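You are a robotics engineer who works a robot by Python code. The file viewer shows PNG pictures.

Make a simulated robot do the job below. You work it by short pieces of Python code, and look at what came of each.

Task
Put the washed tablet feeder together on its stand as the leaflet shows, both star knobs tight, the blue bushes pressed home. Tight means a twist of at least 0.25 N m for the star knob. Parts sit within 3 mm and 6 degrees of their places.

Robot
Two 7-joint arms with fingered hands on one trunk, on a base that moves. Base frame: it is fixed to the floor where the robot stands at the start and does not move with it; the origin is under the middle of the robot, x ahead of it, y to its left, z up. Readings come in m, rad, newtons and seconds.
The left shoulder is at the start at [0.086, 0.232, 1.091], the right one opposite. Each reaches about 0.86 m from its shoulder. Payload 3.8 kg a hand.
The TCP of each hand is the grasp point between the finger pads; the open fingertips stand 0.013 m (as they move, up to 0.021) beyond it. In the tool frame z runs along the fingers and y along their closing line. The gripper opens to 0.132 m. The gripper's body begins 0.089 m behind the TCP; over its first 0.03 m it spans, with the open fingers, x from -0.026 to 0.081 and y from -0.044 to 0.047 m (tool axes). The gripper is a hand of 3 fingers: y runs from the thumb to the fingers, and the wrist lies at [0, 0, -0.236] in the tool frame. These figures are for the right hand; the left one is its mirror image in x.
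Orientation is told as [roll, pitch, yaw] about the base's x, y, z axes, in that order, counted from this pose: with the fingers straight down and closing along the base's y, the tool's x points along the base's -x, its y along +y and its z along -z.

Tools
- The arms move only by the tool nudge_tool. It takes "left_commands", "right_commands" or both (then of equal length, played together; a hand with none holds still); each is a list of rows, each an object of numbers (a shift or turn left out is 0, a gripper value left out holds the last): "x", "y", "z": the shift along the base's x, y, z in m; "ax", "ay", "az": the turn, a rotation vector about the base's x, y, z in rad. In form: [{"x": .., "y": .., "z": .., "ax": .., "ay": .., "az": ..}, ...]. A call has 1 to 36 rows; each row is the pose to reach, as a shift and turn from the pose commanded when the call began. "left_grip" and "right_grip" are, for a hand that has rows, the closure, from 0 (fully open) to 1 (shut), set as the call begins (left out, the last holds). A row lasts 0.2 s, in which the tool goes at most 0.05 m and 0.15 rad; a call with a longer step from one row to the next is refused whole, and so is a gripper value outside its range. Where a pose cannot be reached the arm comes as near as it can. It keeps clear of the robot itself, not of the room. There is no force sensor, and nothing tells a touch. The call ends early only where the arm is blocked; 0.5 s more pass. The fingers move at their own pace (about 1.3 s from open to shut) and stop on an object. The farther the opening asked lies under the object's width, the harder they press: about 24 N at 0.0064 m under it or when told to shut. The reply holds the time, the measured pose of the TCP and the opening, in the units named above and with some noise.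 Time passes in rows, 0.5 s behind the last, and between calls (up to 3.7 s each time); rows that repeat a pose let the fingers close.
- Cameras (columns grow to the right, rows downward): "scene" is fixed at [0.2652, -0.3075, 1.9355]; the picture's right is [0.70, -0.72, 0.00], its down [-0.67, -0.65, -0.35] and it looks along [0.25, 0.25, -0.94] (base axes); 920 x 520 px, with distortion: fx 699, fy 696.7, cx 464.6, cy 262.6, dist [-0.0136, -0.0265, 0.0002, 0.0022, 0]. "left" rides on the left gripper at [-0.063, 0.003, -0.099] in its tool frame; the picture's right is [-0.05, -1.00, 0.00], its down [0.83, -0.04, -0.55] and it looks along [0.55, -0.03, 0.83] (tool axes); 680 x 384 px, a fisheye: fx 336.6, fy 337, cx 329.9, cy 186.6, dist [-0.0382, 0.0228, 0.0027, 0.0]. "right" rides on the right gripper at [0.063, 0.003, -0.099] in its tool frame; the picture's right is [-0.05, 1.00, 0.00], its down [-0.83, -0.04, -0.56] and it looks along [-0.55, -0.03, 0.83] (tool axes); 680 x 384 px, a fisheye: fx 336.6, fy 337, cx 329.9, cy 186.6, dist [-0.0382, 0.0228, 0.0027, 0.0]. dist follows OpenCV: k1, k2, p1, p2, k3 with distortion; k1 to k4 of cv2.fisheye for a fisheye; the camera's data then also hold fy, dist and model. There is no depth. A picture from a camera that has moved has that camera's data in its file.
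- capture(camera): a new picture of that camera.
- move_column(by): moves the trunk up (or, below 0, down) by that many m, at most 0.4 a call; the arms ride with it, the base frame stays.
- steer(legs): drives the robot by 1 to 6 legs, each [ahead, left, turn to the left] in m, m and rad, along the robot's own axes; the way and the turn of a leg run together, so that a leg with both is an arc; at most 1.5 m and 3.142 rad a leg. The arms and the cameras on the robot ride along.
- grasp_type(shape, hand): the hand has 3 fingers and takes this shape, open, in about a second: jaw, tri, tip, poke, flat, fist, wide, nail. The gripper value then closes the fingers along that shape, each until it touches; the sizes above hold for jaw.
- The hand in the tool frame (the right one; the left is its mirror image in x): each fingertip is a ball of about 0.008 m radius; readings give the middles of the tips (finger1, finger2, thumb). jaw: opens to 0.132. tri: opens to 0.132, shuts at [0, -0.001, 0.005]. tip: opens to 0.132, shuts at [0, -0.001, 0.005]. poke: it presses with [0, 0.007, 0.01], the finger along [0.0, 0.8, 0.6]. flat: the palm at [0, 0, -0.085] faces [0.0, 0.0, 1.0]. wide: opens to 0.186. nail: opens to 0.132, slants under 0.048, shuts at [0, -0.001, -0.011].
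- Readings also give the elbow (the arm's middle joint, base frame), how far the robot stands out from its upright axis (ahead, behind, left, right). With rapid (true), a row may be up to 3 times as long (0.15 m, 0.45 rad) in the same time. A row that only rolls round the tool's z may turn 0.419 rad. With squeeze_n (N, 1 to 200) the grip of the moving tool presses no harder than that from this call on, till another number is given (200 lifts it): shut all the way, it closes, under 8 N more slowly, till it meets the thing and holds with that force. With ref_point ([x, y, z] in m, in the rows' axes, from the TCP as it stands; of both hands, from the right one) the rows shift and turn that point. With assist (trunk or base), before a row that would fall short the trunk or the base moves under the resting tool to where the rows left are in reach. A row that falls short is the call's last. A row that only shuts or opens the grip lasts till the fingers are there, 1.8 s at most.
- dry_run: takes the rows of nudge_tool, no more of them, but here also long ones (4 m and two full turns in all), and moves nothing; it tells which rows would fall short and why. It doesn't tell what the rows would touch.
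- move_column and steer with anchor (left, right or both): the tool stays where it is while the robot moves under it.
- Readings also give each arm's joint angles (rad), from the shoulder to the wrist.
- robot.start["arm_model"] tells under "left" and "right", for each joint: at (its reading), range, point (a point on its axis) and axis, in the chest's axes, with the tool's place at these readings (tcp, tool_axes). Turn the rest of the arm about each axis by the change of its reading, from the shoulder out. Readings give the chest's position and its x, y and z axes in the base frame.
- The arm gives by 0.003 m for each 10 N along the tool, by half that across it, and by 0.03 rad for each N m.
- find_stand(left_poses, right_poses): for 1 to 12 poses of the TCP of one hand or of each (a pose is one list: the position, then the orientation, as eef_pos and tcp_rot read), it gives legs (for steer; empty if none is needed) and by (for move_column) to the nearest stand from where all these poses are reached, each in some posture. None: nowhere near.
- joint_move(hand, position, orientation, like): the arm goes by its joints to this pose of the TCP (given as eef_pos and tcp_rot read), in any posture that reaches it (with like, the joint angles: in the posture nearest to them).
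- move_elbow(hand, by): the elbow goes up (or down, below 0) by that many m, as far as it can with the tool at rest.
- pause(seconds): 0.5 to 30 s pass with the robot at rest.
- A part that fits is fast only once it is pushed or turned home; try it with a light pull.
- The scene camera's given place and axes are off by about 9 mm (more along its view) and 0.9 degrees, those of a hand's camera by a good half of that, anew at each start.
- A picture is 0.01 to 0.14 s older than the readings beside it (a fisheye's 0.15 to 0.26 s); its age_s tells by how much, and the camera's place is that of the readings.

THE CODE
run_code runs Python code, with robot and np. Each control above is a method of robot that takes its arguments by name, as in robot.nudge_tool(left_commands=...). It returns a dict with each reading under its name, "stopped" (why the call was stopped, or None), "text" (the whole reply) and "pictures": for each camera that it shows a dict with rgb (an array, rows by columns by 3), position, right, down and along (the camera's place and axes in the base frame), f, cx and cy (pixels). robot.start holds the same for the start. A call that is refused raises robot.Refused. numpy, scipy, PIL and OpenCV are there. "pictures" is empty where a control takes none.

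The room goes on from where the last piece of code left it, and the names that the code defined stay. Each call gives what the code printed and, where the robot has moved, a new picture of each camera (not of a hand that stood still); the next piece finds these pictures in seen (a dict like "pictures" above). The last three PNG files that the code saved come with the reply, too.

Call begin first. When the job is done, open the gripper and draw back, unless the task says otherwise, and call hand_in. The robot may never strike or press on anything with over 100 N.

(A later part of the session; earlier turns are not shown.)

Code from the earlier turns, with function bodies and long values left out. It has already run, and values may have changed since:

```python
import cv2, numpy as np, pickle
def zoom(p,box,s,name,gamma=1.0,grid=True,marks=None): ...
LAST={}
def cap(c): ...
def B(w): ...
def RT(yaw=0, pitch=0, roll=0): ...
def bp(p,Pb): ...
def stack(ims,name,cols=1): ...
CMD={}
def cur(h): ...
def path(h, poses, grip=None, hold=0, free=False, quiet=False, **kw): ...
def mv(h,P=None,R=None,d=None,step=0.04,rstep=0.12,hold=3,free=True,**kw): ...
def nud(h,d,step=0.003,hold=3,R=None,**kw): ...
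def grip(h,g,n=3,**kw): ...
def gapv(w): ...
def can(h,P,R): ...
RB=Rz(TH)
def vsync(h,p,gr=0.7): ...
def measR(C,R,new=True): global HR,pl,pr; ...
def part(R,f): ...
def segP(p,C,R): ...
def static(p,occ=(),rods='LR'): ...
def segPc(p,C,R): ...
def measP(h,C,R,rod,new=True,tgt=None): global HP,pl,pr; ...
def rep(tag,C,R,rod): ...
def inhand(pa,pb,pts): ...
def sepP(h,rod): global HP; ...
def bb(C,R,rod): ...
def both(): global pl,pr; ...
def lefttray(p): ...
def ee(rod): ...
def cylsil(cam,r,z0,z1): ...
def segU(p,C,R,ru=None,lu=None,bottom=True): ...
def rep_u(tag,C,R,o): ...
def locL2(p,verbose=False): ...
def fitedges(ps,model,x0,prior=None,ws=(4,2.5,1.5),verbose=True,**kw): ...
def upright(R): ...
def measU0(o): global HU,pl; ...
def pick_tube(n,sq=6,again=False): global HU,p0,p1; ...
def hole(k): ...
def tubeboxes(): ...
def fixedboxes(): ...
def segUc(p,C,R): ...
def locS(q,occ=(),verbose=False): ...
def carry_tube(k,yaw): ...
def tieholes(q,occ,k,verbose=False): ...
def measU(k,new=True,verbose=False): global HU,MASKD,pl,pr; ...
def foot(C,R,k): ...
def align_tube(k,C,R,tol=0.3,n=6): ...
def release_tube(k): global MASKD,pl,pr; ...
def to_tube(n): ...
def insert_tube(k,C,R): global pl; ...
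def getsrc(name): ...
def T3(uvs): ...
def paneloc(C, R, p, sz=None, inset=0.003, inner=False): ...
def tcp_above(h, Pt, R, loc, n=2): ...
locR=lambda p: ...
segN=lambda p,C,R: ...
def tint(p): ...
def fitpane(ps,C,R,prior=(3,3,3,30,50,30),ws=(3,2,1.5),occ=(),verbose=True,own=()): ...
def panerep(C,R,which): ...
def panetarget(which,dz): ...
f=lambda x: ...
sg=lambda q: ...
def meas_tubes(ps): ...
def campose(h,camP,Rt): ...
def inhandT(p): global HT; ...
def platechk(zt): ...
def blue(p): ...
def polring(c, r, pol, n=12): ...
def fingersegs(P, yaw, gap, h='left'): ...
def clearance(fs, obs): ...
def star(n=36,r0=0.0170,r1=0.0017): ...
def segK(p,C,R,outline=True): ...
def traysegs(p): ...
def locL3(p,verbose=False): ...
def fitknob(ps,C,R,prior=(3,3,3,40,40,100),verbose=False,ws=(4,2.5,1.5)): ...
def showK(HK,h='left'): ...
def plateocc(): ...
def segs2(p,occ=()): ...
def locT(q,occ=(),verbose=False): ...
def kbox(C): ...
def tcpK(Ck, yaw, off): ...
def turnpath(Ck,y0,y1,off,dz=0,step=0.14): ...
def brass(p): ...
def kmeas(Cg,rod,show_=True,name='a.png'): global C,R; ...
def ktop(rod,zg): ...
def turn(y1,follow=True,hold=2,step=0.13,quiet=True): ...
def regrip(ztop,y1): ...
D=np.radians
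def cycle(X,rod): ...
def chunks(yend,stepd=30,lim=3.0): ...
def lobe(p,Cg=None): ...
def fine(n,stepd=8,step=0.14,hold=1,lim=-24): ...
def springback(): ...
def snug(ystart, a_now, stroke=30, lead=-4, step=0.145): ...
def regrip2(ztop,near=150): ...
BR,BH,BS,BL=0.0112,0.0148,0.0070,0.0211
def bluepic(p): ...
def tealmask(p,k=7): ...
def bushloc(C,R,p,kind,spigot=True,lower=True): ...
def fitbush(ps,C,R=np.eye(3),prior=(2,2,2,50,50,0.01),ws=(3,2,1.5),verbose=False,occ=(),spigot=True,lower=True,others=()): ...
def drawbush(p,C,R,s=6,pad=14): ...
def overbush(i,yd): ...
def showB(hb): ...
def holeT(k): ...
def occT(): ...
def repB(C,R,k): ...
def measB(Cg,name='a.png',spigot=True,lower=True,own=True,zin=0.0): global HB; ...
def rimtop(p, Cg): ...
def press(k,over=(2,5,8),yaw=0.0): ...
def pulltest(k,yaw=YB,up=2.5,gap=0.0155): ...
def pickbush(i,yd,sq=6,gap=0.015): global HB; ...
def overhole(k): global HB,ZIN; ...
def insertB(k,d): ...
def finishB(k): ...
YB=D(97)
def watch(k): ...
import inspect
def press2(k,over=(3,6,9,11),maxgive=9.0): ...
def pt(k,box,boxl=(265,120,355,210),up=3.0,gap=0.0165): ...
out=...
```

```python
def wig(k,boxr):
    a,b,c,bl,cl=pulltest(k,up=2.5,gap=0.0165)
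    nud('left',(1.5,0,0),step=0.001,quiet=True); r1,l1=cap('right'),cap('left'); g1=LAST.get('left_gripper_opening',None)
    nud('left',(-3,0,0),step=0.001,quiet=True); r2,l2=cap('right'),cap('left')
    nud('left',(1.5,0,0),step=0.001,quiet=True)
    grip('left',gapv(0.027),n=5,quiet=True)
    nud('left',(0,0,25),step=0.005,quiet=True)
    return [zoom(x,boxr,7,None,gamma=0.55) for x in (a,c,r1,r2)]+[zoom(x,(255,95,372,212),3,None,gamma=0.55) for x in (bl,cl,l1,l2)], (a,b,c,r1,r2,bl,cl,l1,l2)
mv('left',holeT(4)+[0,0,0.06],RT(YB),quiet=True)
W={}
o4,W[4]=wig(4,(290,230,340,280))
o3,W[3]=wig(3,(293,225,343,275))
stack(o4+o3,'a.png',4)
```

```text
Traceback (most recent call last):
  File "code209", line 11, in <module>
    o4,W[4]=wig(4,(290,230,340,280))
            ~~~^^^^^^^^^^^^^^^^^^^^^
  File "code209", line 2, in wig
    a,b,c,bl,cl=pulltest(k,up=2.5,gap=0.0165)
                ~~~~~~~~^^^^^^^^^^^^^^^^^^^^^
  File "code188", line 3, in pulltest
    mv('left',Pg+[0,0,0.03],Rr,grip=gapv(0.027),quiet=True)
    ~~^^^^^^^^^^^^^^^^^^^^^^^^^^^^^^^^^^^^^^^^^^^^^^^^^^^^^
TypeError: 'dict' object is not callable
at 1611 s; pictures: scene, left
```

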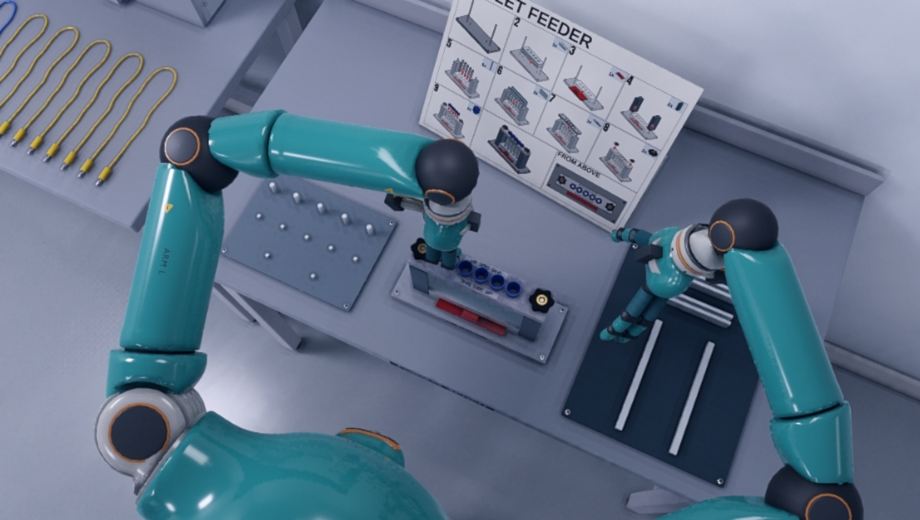

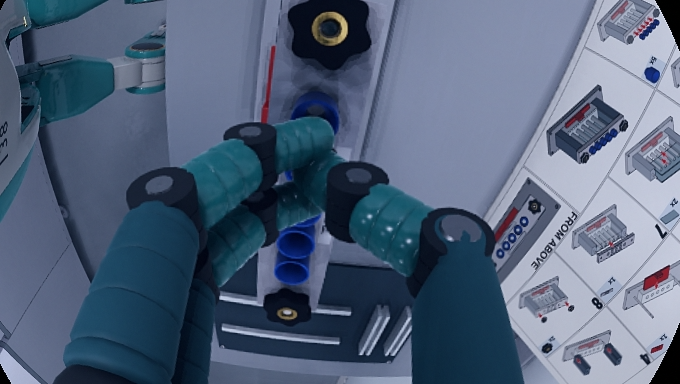

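```python
import dis, types
users=[n for n,f in globals().items() if isinstance(f,types.FunctionType) and 'W' in f.__code__.co_names]
print(users)
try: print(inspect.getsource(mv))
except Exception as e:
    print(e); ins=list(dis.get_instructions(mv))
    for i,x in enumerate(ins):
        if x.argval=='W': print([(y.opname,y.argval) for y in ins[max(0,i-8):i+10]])
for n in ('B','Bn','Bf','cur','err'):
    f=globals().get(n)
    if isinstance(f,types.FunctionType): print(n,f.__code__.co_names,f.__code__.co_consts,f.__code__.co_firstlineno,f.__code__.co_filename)
print(RB)
import gc
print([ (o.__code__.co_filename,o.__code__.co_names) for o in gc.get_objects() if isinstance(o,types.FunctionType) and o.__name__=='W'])
```

```text
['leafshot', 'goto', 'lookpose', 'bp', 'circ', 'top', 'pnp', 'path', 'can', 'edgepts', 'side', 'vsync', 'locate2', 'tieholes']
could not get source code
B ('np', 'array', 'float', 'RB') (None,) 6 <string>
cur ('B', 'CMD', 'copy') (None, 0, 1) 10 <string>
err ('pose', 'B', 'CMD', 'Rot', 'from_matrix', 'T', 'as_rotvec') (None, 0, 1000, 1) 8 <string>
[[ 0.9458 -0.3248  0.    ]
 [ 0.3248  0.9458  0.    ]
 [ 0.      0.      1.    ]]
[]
at 1611 s; pictures: none, as the robot has not moved
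```

```python
print([(y.opname,y.argval) for y in dis.get_instructions(B)])
for f in (path,can,vsync,bp):
    ins=list(dis.get_instructions(f))
    for i,x in enumerate(ins):
        if x.argval=='W': print(f.__name__,[(y.opname,y.argval) for y in ins[max(0,i-2):i+8]])
print(CMD['left'][0], cur('left')[0], RB@cur('left')[0])
```

```text
[('RESUME', 0), ('LOAD_GLOBAL', 'np'), ('LOAD_ATTR', 'array'), ('LOAD_FAST', 'w'), ('LOAD_GLOBAL', 'float'), ('CALL', 2), ('LOAD_GLOBAL', 'RB'), ('BINARY_OP', 4), ('RETURN_VALUE', None)]
path [('LOAD_GLOBAL', 'np'), ('LOAD_ATTR', 'r_'), ('LOAD_GLOBAL', 'W'), ('LOAD_FAST', 'P'), ('CALL', 1), ('LOAD_FAST', 'P0'), ('BINARY_OP', 10), ('LOAD_GLOBAL', 'Rot'), ('LOAD_ATTR', 'from_matrix'), ('LOAD_FAST_LOAD_FAST', ('R', 'R0_'))]
path [('CALL', 1), ('STORE_FAST', 'r'), ('LOAD_GLOBAL', 'W'), ('LOAD_FAST', 'ch'), ('LOAD_CONST', -1), ('BINARY_SUBSCR', None), ('LOAD_CONST', 0), ('BINARY_SUBSCR', None), ('CALL', 1), ('LOAD_FAST', 'ch')]
can [('LOAD_GLOBAL', 'dry'), ('LOAD_FAST', 'h'), ('LOAD_GLOBAL', 'W'), ('LOAD_FAST', 'P'), ('CALL', 1), ('LOAD_FAST', 'R'), ('CALL', 3), ('CALL', 1), ('STORE_FAST', 't'), ('LOAD_CONST', 'every row')]
vsync [('CALL', 5), ('POP_TOP', None), ('LOAD_GLOBAL', 'W'), ('LOAD_FAST', 't'), ('CALL', 1), ('LOAD_GLOBAL', 'RV'), ('LOAD_FAST_LOAD_FAST', ('rv', 'gr')), ('BINARY_OP', 5), ('CALL', 1), ('LOAD_GLOBAL', 'CMD')]
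bp [('LOAD_FAST', 'p'), ('CALL', 1), ('LOAD_GLOBAL', 'W'), ('LOAD_GLOBAL', 'np'), ('LOAD_ATTR', 'array'), ('LOAD_FAST', 'Pb'), ('LOAD_GLOBAL', 'float'), ('CALL', 2), ('CALL', 1), ('CALL', 2)]
[ 0.524  -0.0464  0.9986] [ 0.4805 -0.2141  0.9986] [ 0.524  -0.0464  0.9986]
at 1611 s; pictures: none, as the robot has not moved
```

```python
def W(b): return np.array(b,float)@RB.T
assert np.allclose(W(cur('left')[0]),CMD['left'][0])
WIG={}
o4,WIG[4]=wig(4,(290,230,340,280))
o3,WIG[3]=wig(3,(293,225,343,275))
stack(o4+o3,'a.png',4)
```

```text
vision TCP [ 484.8 -212.   967.8] cmd off [ 1.2  1.1 -0.1] [ 3.   2.5 -3. ]
left cmd [ 483.5 -213.3  953.9] err [-1.6  0.4 -0. ] [-3.  0.  3.] gap 0.0187 t 1616.9
left cmd [ 483.5 -213.3  956.4] err [-0.8  1.  -2.1] [-1. -1.  1.] gap 0.0164 t 1618.6
  vision TCP [ 483.7 -239.5  968.2] cmd off [ 0.3 -0.2  0.4] [-4.9 -0.5  4.1]
left cmd [ 483.3 -239.3  953.9] err [-1.3  0.3  0.4] [5. 5. 3.] gap 0.0188 t 1631.1
left cmd [ 483.3 -239.3  956.4] err [-0.5 -0.2 -1.2] [5. 4. 4.] gap 0.0146 t 1632.8
at 1640 s; pictures: scene, left, a.png
```

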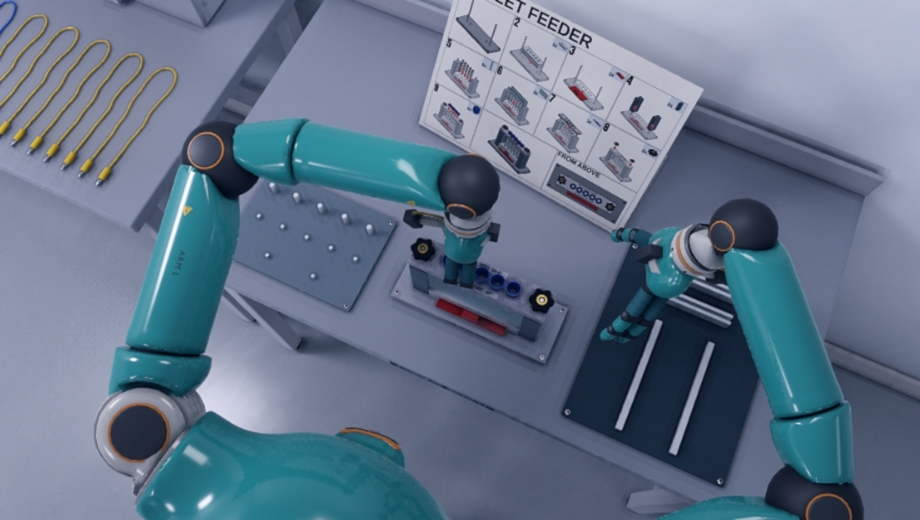

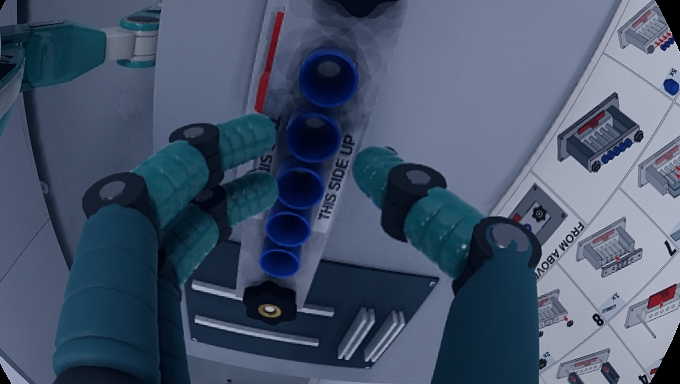

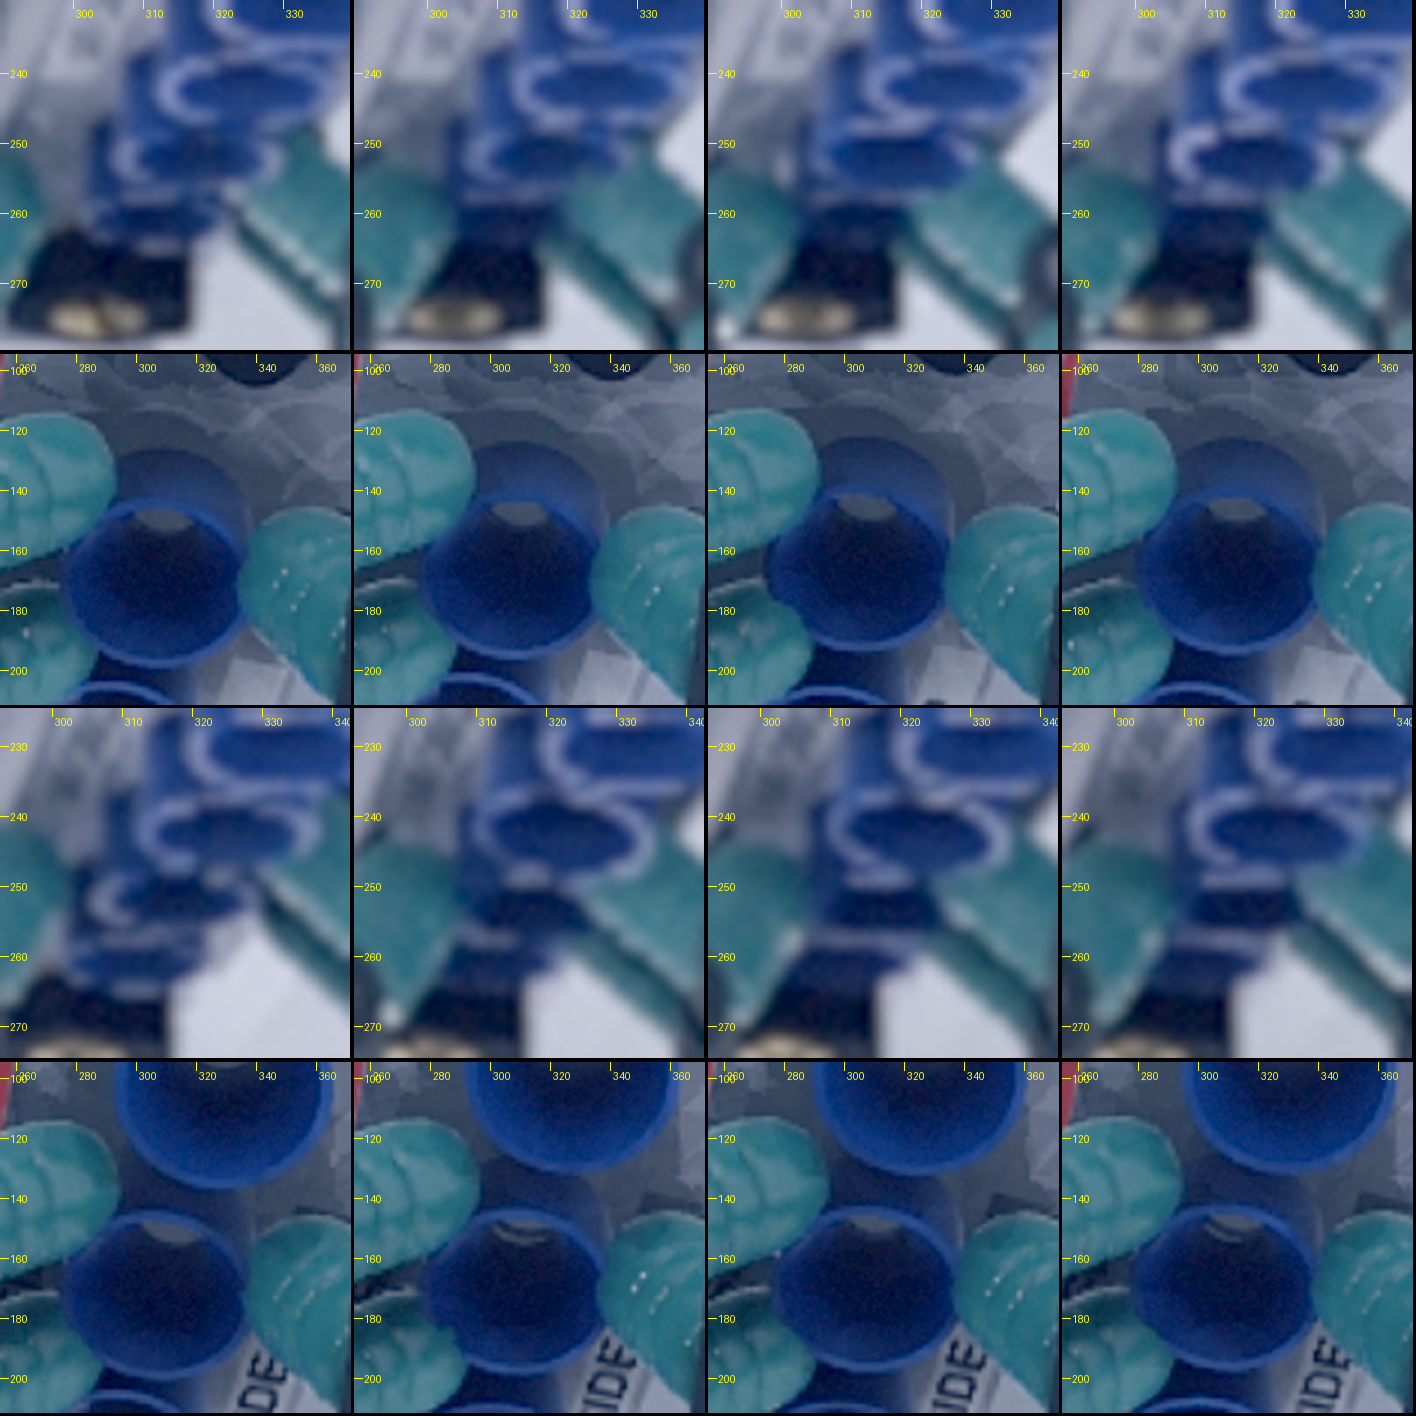

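```python
def slowpull(k,boxr,ups=(1.5,1.5,1.5),gap=0.0165,yaw=YB,sq=6):
    Rr=RT(yaw); Ct=holeT(k)+[0,0,BH]; Pg=Ct-RB.T@Rr@np.array([0.0005,0.0034,0])+[0,0,0.0008]
    mv('left',Pg+[0,0,0.03],Rr,grip=gapv(0.027),quiet=True)
    mv('left',Pg+[0,0,0.014],Rr,step=0.006,quiet=True)
    q=locT(cap('left'),occT()+[(Ct,np.eye(3),(0.023,0.023,0.015))]); vsync('left',q)
    mv('left',Pg,Rr,step=0.004,free=False,quiet=True)
    rs=[cap('right')]; ls=[cap('left')]
    grip('left',gapv(gap),n=6,squeeze_n=sq); rs.append(cap('right')); ls.append(cap('left'))
    for u in ups:
        nud('left',(0,0,u),step=0.0007); rs.append(cap('right')); ls.append(cap('left'))
    n=len(rs)
    stack([zoom(x,boxr,7,None,gamma=0.55) for x in rs]+[zoom(x,(255,95,372,212),3,None,gamma=0.55) for x in ls],'a.png',n)
    return rs,ls
SP0=slowpull(0,(318,185,368,235))
```

```text
vision TCP [ 482.2 -318.2  967.8] cmd off [-0.7 -0.8 -0. ] [ 1.4 -0.9 -0.1]
left cmd [ 483.  -317.5  953.9] err [-0.6  1.1 -0.3] [ 1. -3. -1.] gap 0.0167 t 1646.1
left cmd [ 483.  -317.5  955.4] err [-0.3  0.5 -1.3] [ 2. -5. -1.] gap 0.0163 t 1647.6
left cmd [ 483.  -317.5  956.9] err [-0.9  0.7  0.4] [ 2. -5. -1.] gap 0.0168 t 1648.9
left cmd [ 483.  -317.5  958.4] err [-0.5 -0.2 -1.2] [ 2. -5. -1.] gap 0.0161 t 1650.2
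at 1650 s; pictures: scene, left, a.png
```

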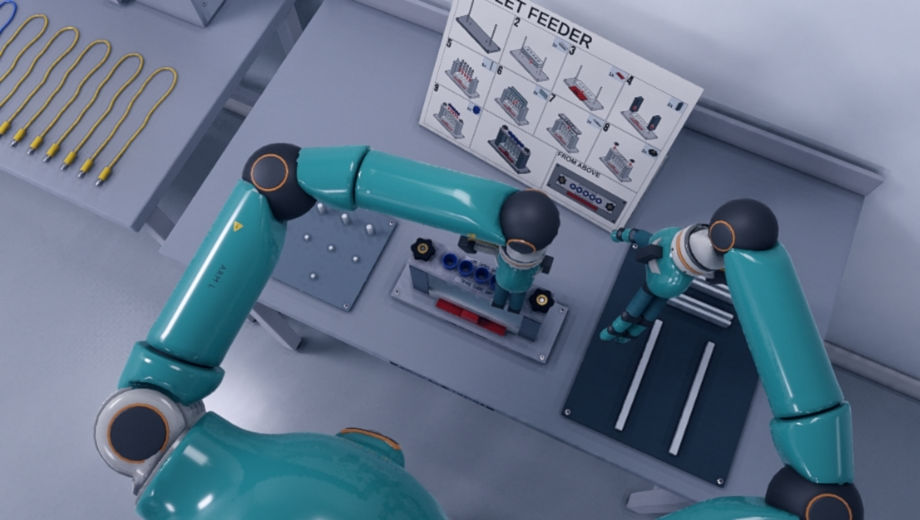

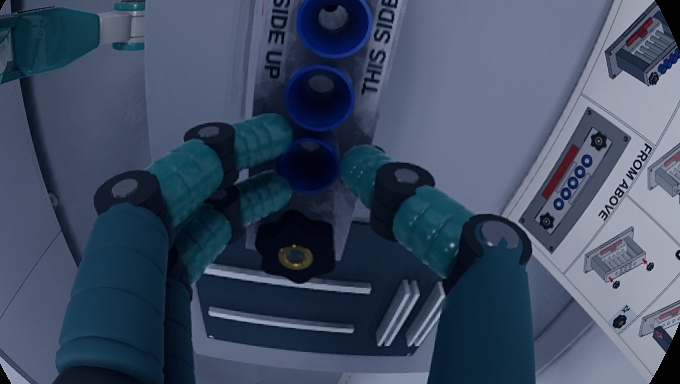

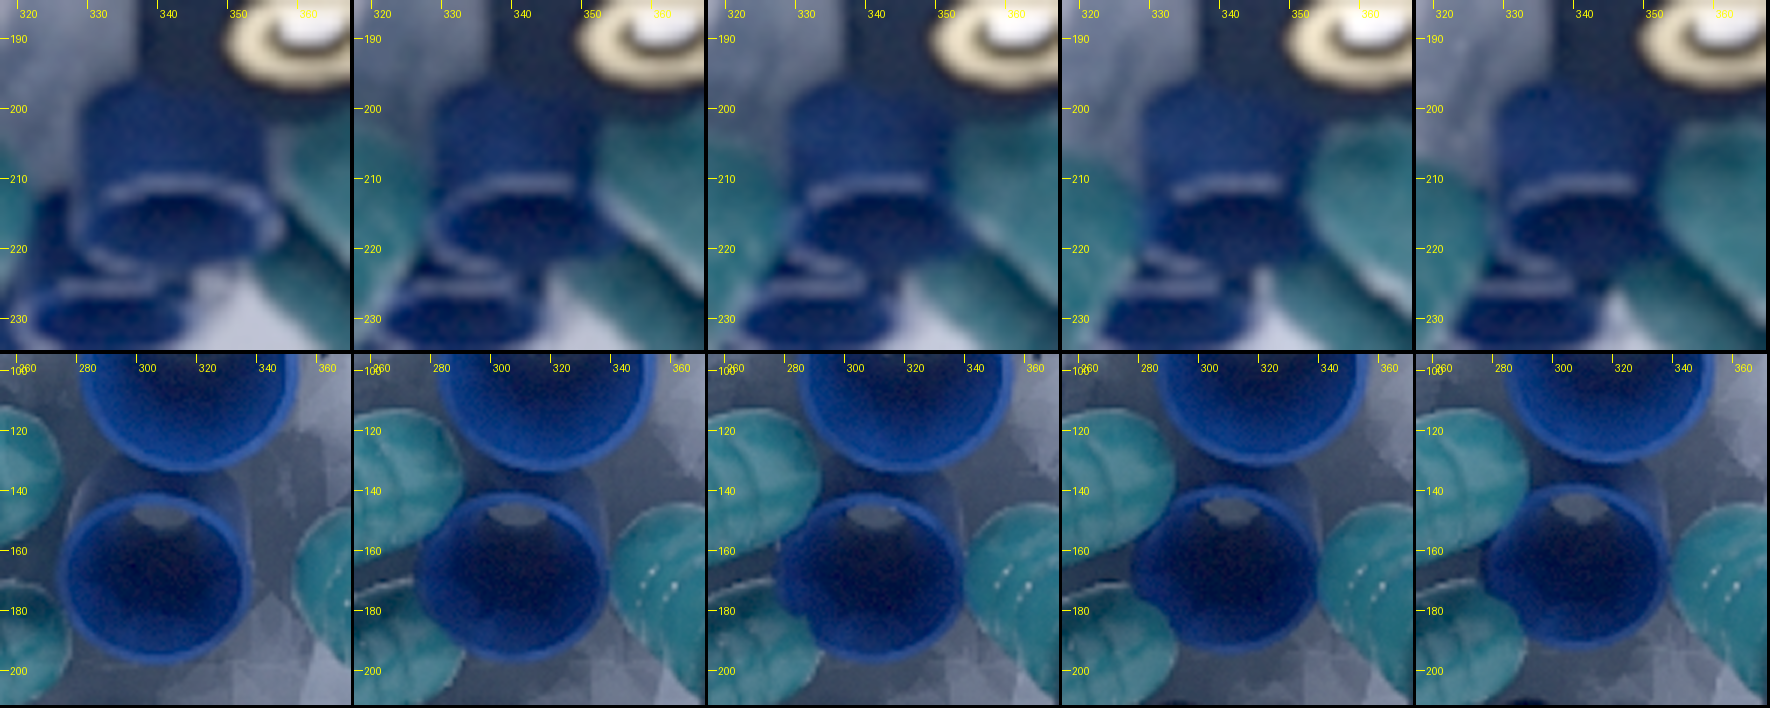

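```python
grip('left',gapv(0.027),n=5,quiet=True)
nud('left',(0,0,12),step=0.005,quiet=True)
SP0=slowpull(0,(318,185,368,235),ups=(1.2,1.2,1.2),gap=0.0145)
```

```text
vision TCP [ 482.9 -317.6  968. ] cmd off [-0.1 -0.2  0.3] [ 2.2 -0.5  0.9]
left cmd [ 483.  -317.5  953.9] err [-1.2  0.8 -0.4] [-1.  4. -1.] gap 0.0155 t 1658.8
left cmd [ 483.  -317.5  955.1] err [-1.2  1.2 -1.1] [-1.  4. -1.] gap 0.0156 t 1659.9
left cmd [ 483.  -317.5  956.3] err [-1.9  0.4 -0.9] [-0.  4. -1.] gap 0.0155 t 1661.0
left cmd [ 483.  -317.5  957.5] err [-1.8  0.2 -0.2] [-1.  4. -1.] gap 0.0155 t 1662.1
at 1662 s; pictures: scene, a.png
```

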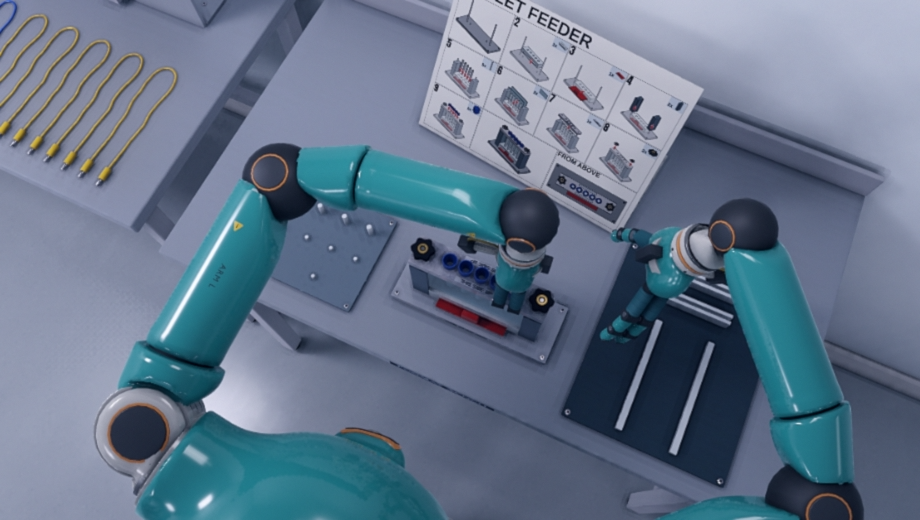

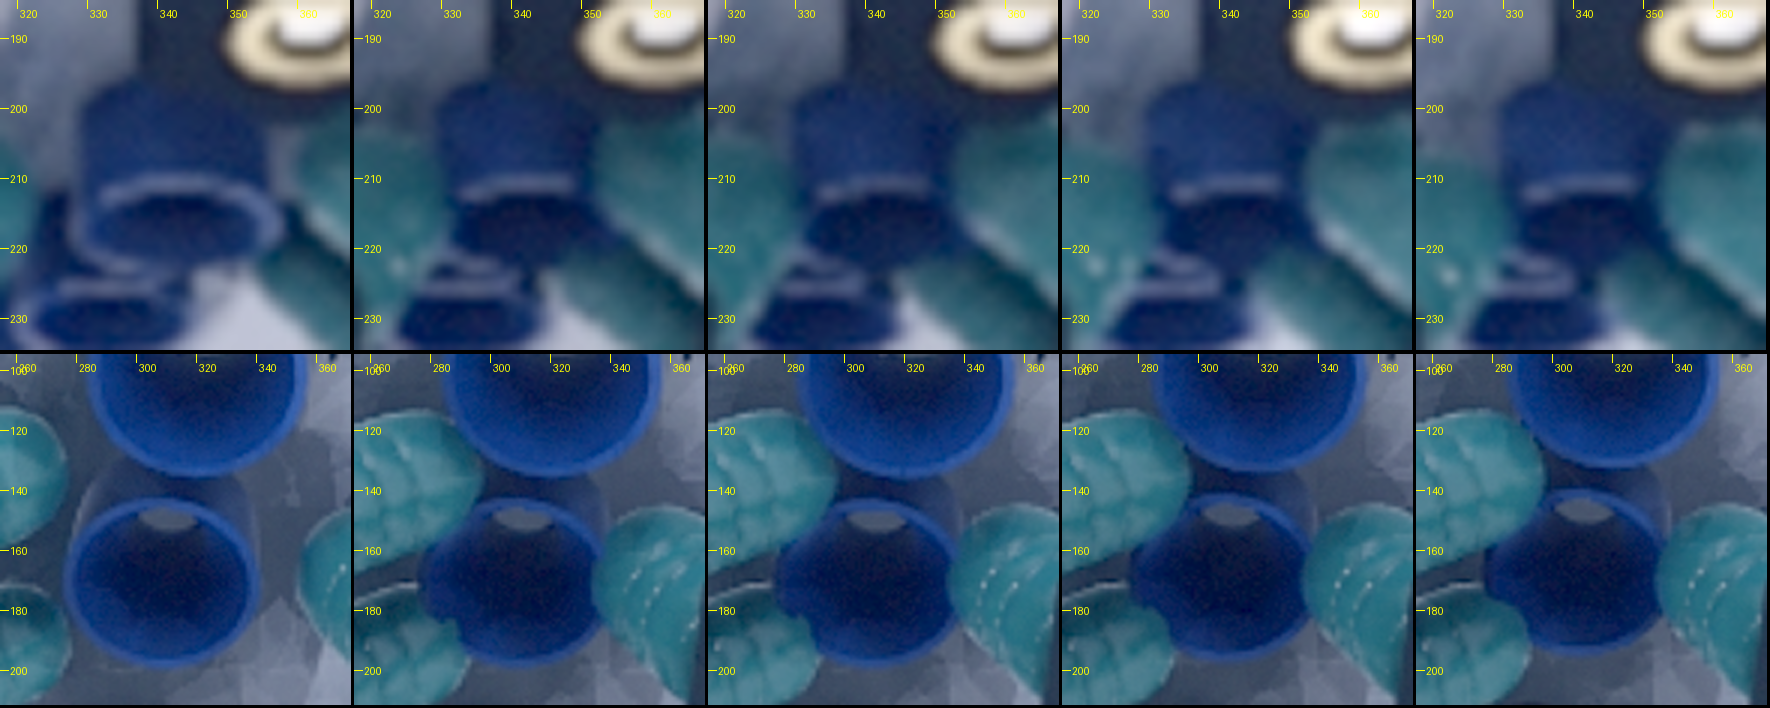

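```python
def rel():
    grip('left',gapv(0.027),n=5,quiet=True)
    nud('left',(0,0,22),step=0.005,quiet=True)
rel()
SP3=slowpull(3,(293,225,343,275),ups=(1.2,1.2,1.2),gap=0.015,yaw=D(90))
rel()
```

```text
vision TCP [ 482.7 -238.5  969. ] cmd off [-0.5  1.4  0.9] [-1.3  2.5  5.4]
left cmd [ 483.5 -240.   953.9] err [-0.  -1.8 -0.6] [ 0.  5. -5.] gap 0.0164 t 1671.6
left cmd [ 483.5 -240.   955.1] err [ 1.7 -0.1 -0.1] [ 0.  5. -5.] gap 0.0164 t 1672.7
left cmd [ 483.5 -240.   956.3] err [ 0.7 -0.6  0.3] [ 0.  5. -5.] gap 0.0164 t 1673.8
left cmd [ 483.5 -240.   957.5] err [ 0.7 -2.5 -0.4] [ 0.  5. -5.] gap 0.0164 t 1674.9
at 1678 s; pictures: scene, left, a.png
```

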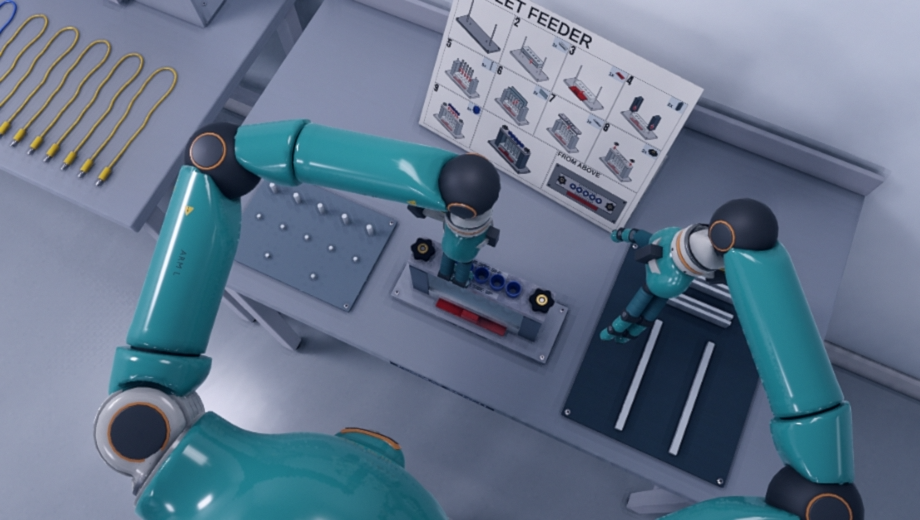

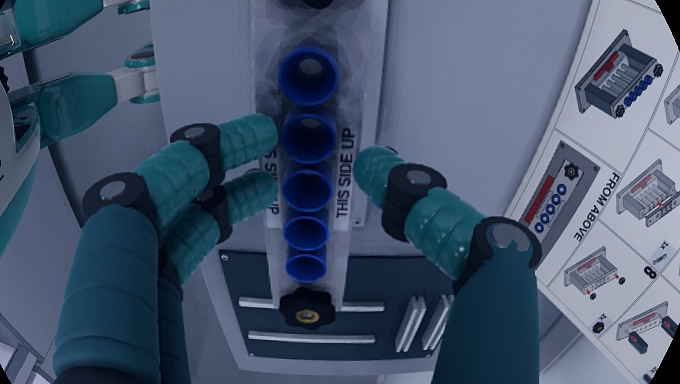

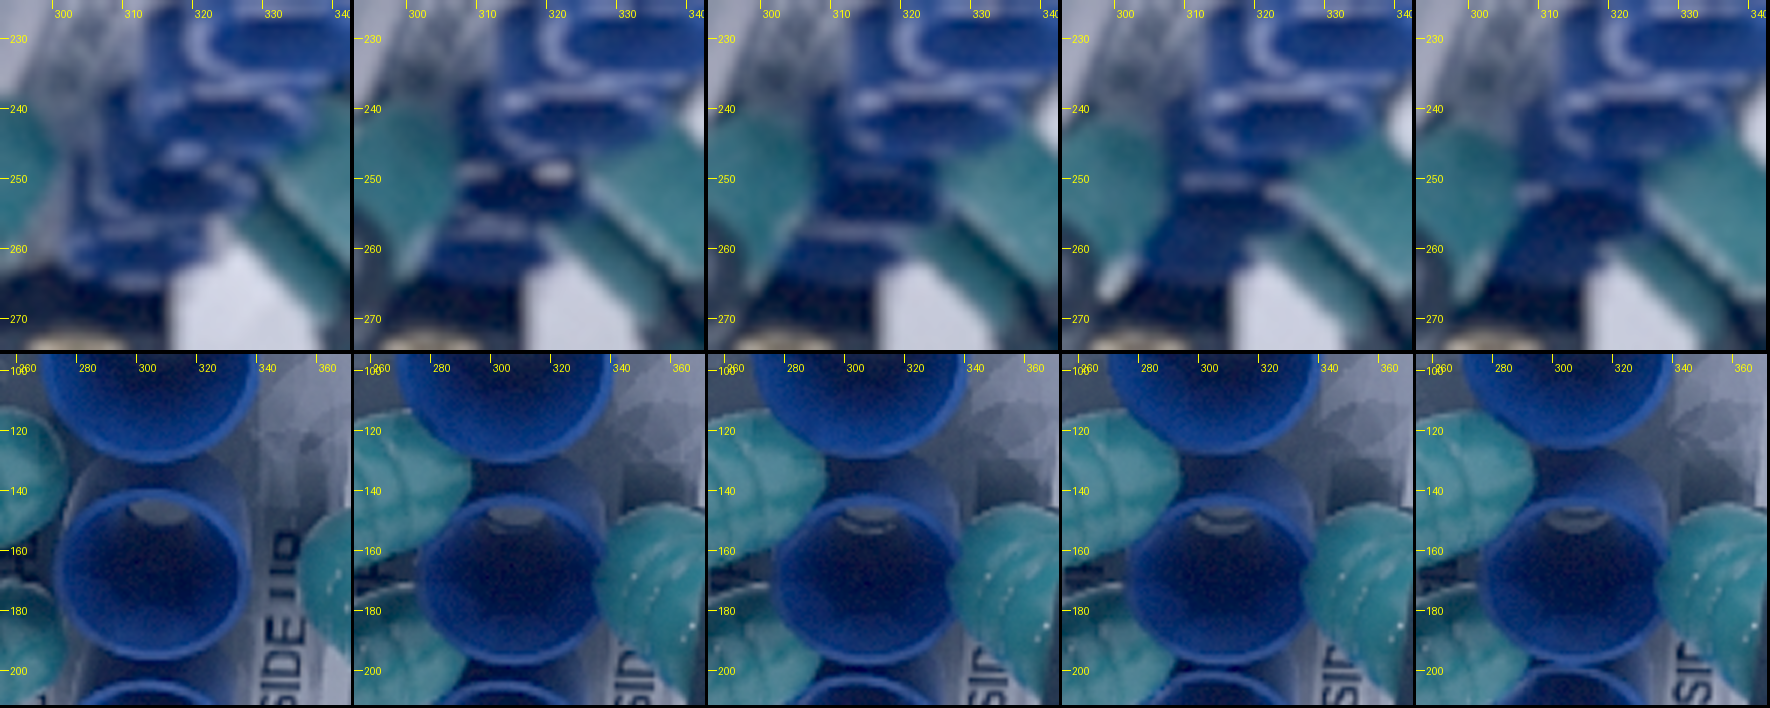

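```python
mv('left',holeT(3)+[0,0,0.055],RT(D(90)),quiet=True)
ims,pls=press2(3,over=(4,8,10),maxgive=8.5)
mv('left',holeT(3)+[0,0,0.055],RT(D(90)),quiet=True)
SP3=slowpull(3,(293,225,343,275),ups=(1.2,1.2,1.2),gap=0.015,yaw=D(90))
rel()
```

```text
left cmd [ 480.  -241.8  985. ] err [-0.3 -1.7 -0.5] [-2. -1. -3.] gap 0.0001 t 1685.2
tips [[-10.8, 1.8, 3.2], [12.1, 1.5, 3.9], [-0.7, -0.8, 2.2]]
level 31 [-22.91  -0.3    0.  ]
  vision TCP [ 481.4 -243.5  977.6] cmd off [ 0.5 -1.3 -0.8] [-3.7 -0.1 -5.6]
e0 [-1.   0.6 -0.7]
  over 4 give 4.5 ~N 15 [-2.6  0.6  3.8] [ 3. -1.  1.] [[-10.8, 1.8, 3.2], [11.1, 1.3, 3.4], [-0.7, -0.8, 2.2]]
  over 8 give 8.1 ~N 27 [-2.5  1.1  7.4] [ 2. -4.  1.] [[-11.5, 0.8, 3.2], [11.1, 1.3, 3.4], [-0.7, -0.8, 2.2]]
  over 10 give 10.7 ~N 36 [-1.5  2.2 10. ] [ 2. -5.  2.] [[-13.0, 1.1, 1.9], [11.6, 0.4, 3.4], [-0.7, -0.8, 2.2]]
  vision TCP [ 483.7 -241.1  968.9] cmd off [ 0.2 -1.   0.9] [-5.7  1.1  3. ]
left cmd [ 483.5 -240.   953.9] err [0.7 0.8 0.1] [ 3.  1. -3.] gap 0.0175 t 1705.1
left cmd [ 483.5 -240.   955.1] err [-0.3  0.  -0.9] [ 3.  1. -3.] gap 0.0168 t 1706.2
left cmd [ 483.5 -240.   956.3] err [-0.3  0.  -2.1] [ 3.  1. -3.] gap 0.0168 t 1707.3
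left cmd [ 483.5 -240.   957.5] err [-1.2  0.2 -1.8] [ 3.  1. -3.] gap 0.0154 t 1708.4
at 1712 s; pictures: scene, a.png
```

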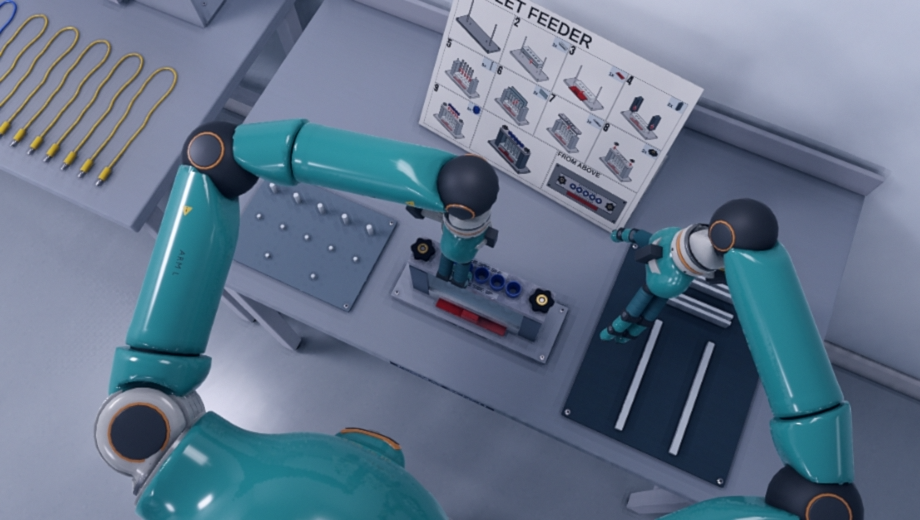

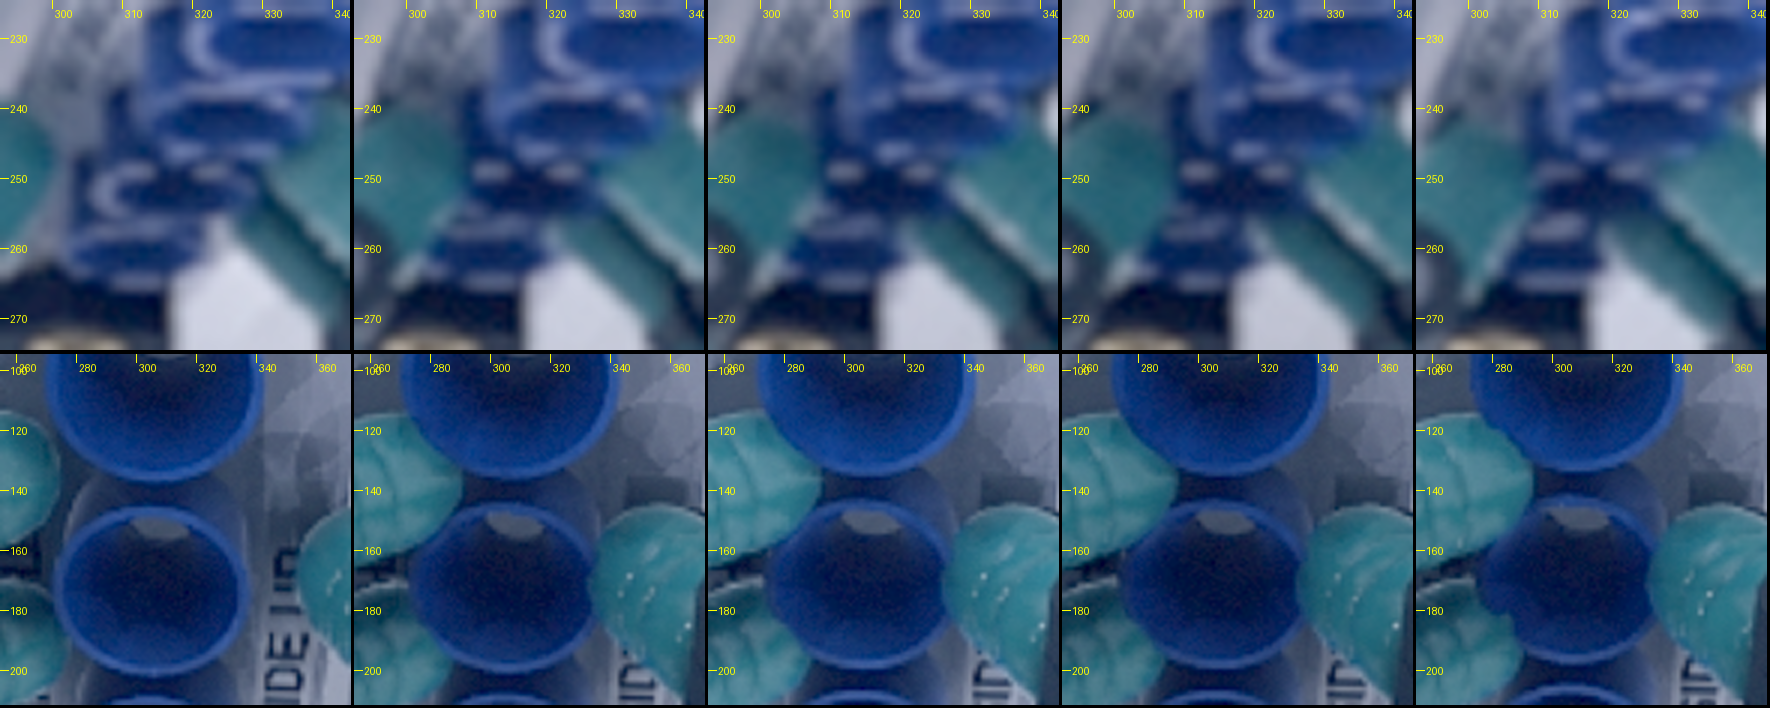

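```python
def hov(k,yaw): mv('left',holeT(k)+[0,0,0.055],RT(yaw),quiet=True)
hov(2,D(90))
ims,pls=press2(2,over=(4,8,10),maxgive=8.0)
hov(2,D(90))
SP2=slowpull(2,(299,215,349,265),ups=(1.2,1.2),gap=0.015,yaw=D(90))
rel()
```

```text
left cmd [ 479.9 -267.1  985.1] err [-0.3  1.5 -0.1] [ 1. -2. -1.] gap 0.0003 t 1719.2
tips [[-12.7, 1.2, 4.1], [12.0, 1.2, 4.5], [-0.3, -1.6, 1.7]]
level 16 [-24.7   0.    0. ]
  vision TCP [ 479.4 -267.   977.9] cmd off [-0.2  0.6 -1.1] [ 2.   1.3 -2.7]
e0 [ 1.3 -0.5  0.1]
  over 4 give 2.8 ~N 9 [-0.  -0.3  2.9] [-1. -3.  0.] [[-11.2, 1.6, 1.8], [12.0, 1.2, 4.5], [-0.3, -1.6, 1.7]]
  over 8 give 6.1 ~N 20 [-1.1  0.2  6.3] [-4. -5.  3.] [[-11.6, 0.3, 3.4], [11.4, 0.6, 2.7], [-0.3, -1.6, 1.7]]
  over 10 give 8.0 ~N 27 [-1.1  0.3  8.2] [-4. -5.  3.] [[-11.6, 0.3, 3.4], [11.6, 0.6, 2.7], [-0.3, -1.6, 1.7]]
  vision TCP [ 484.6 -266.   968.8] cmd off [ 1.1 -0.1  0.7] [ 3.2 -0.6  4.3]
left cmd [ 483.4 -266.   953.9] err [-1.5 -0.1  0.1] [ 3. -1.  1.] gap 0.0174 t 1739.0
left cmd [ 483.4 -266.   955.1] err [-1.5 -0.1 -1.1] [ 3. -1.  1.] gap 0.0174 t 1740.1
left cmd [ 483.4 -266.   956.3] err [-1.2 -0.1 -1.8] [ 3. -1.  1.] gap 0.0172 t 1741.2
at 1745 s; pictures: scene, left, a.png
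```

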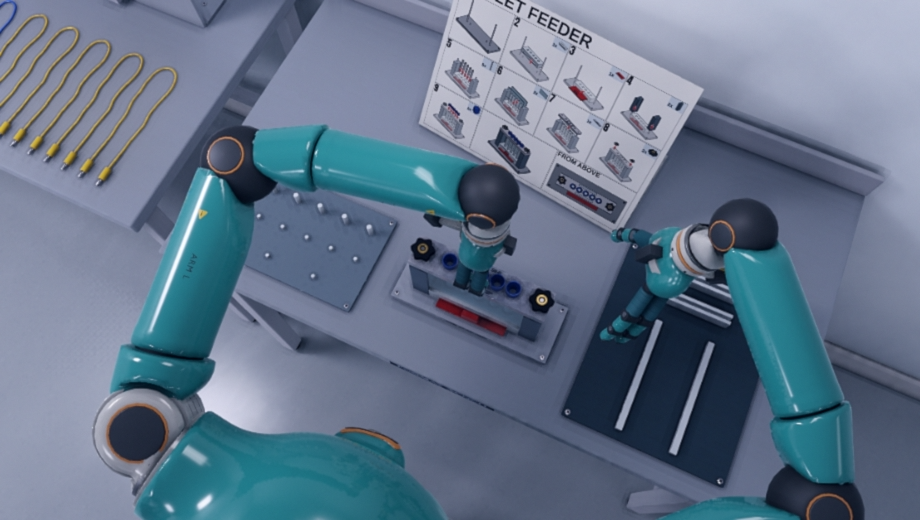

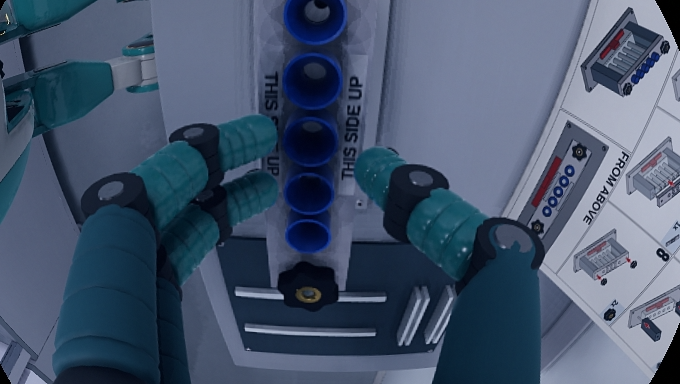

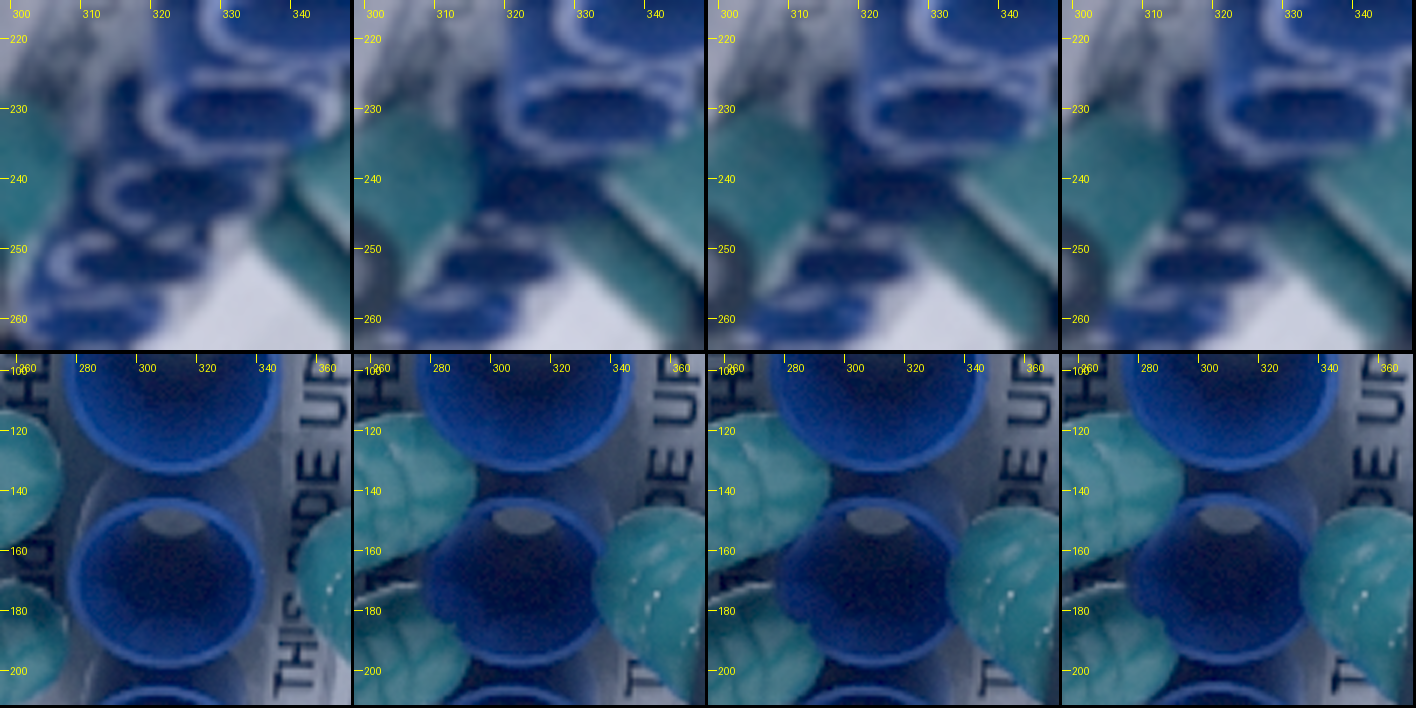

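```python
hov(1,D(90))
ims,pls=press2(1,over=(4,8,10),maxgive=8.0)
hov(1,D(90))
SP1=slowpull(1,(307,203,357,253),ups=(1.2,1.2),gap=0.015,yaw=D(90))
rel()
```

```text
left cmd [ 479.8 -293.3  984.9] err [-0.3  0.9 -0.6] [1. 0. 2.] gap 0.0 t 1751.8
tips [[-11.7, 2.3, 3.7], [11.7, 2.8, 2.9], [0.0, -1.2, 1.1]]
level -34 [-23.41   0.5   -0.  ]
  vision TCP [ 479.4 -295.7  979.8] cmd off [-0.1 -0.9  1.3] [-2.7  4.4 -5.5]
e0 [ 0.2  1.4 -1.7]
  over 4 give 6.3 ~N 21 [1.3 2.5 4.6] [ 0. -6.  1.] [[-12.2, 0.7, 2.8], [11.7, 2.8, 2.9], [0.0, -1.2, 1.1]]
  over 8 give 8.4 ~N 28 [0.9 3.3 6.7] [ -2. -11.   5.] [[-12.2, 0.7, 2.8], [12.1, 0.4, 1.9], [0.0, -1.2, 1.1]]
  vision TCP [ 482.7 -291.7  968.2] cmd off [-0.4  0.3  0.2] [-0.2 -0.   1.5]
left cmd [ 483.2 -291.9  953.9] err [-0.5  0.2 -1.1] [ 1.  3. -3.] gap 0.0155 t 1770.4
left cmd [ 483.2 -291.9  955.1] err [-0.3  0.3 -1.9] [ 1.  3. -3.] gap 0.0152 t 1771.5
left cmd [ 483.2 -291.9  956.3] err [-0.5  0.8 -1.2] [ 1.  3. -1.] gap 0.0152 t 1772.7
at 1776 s; pictures: scene, left, a.png
```

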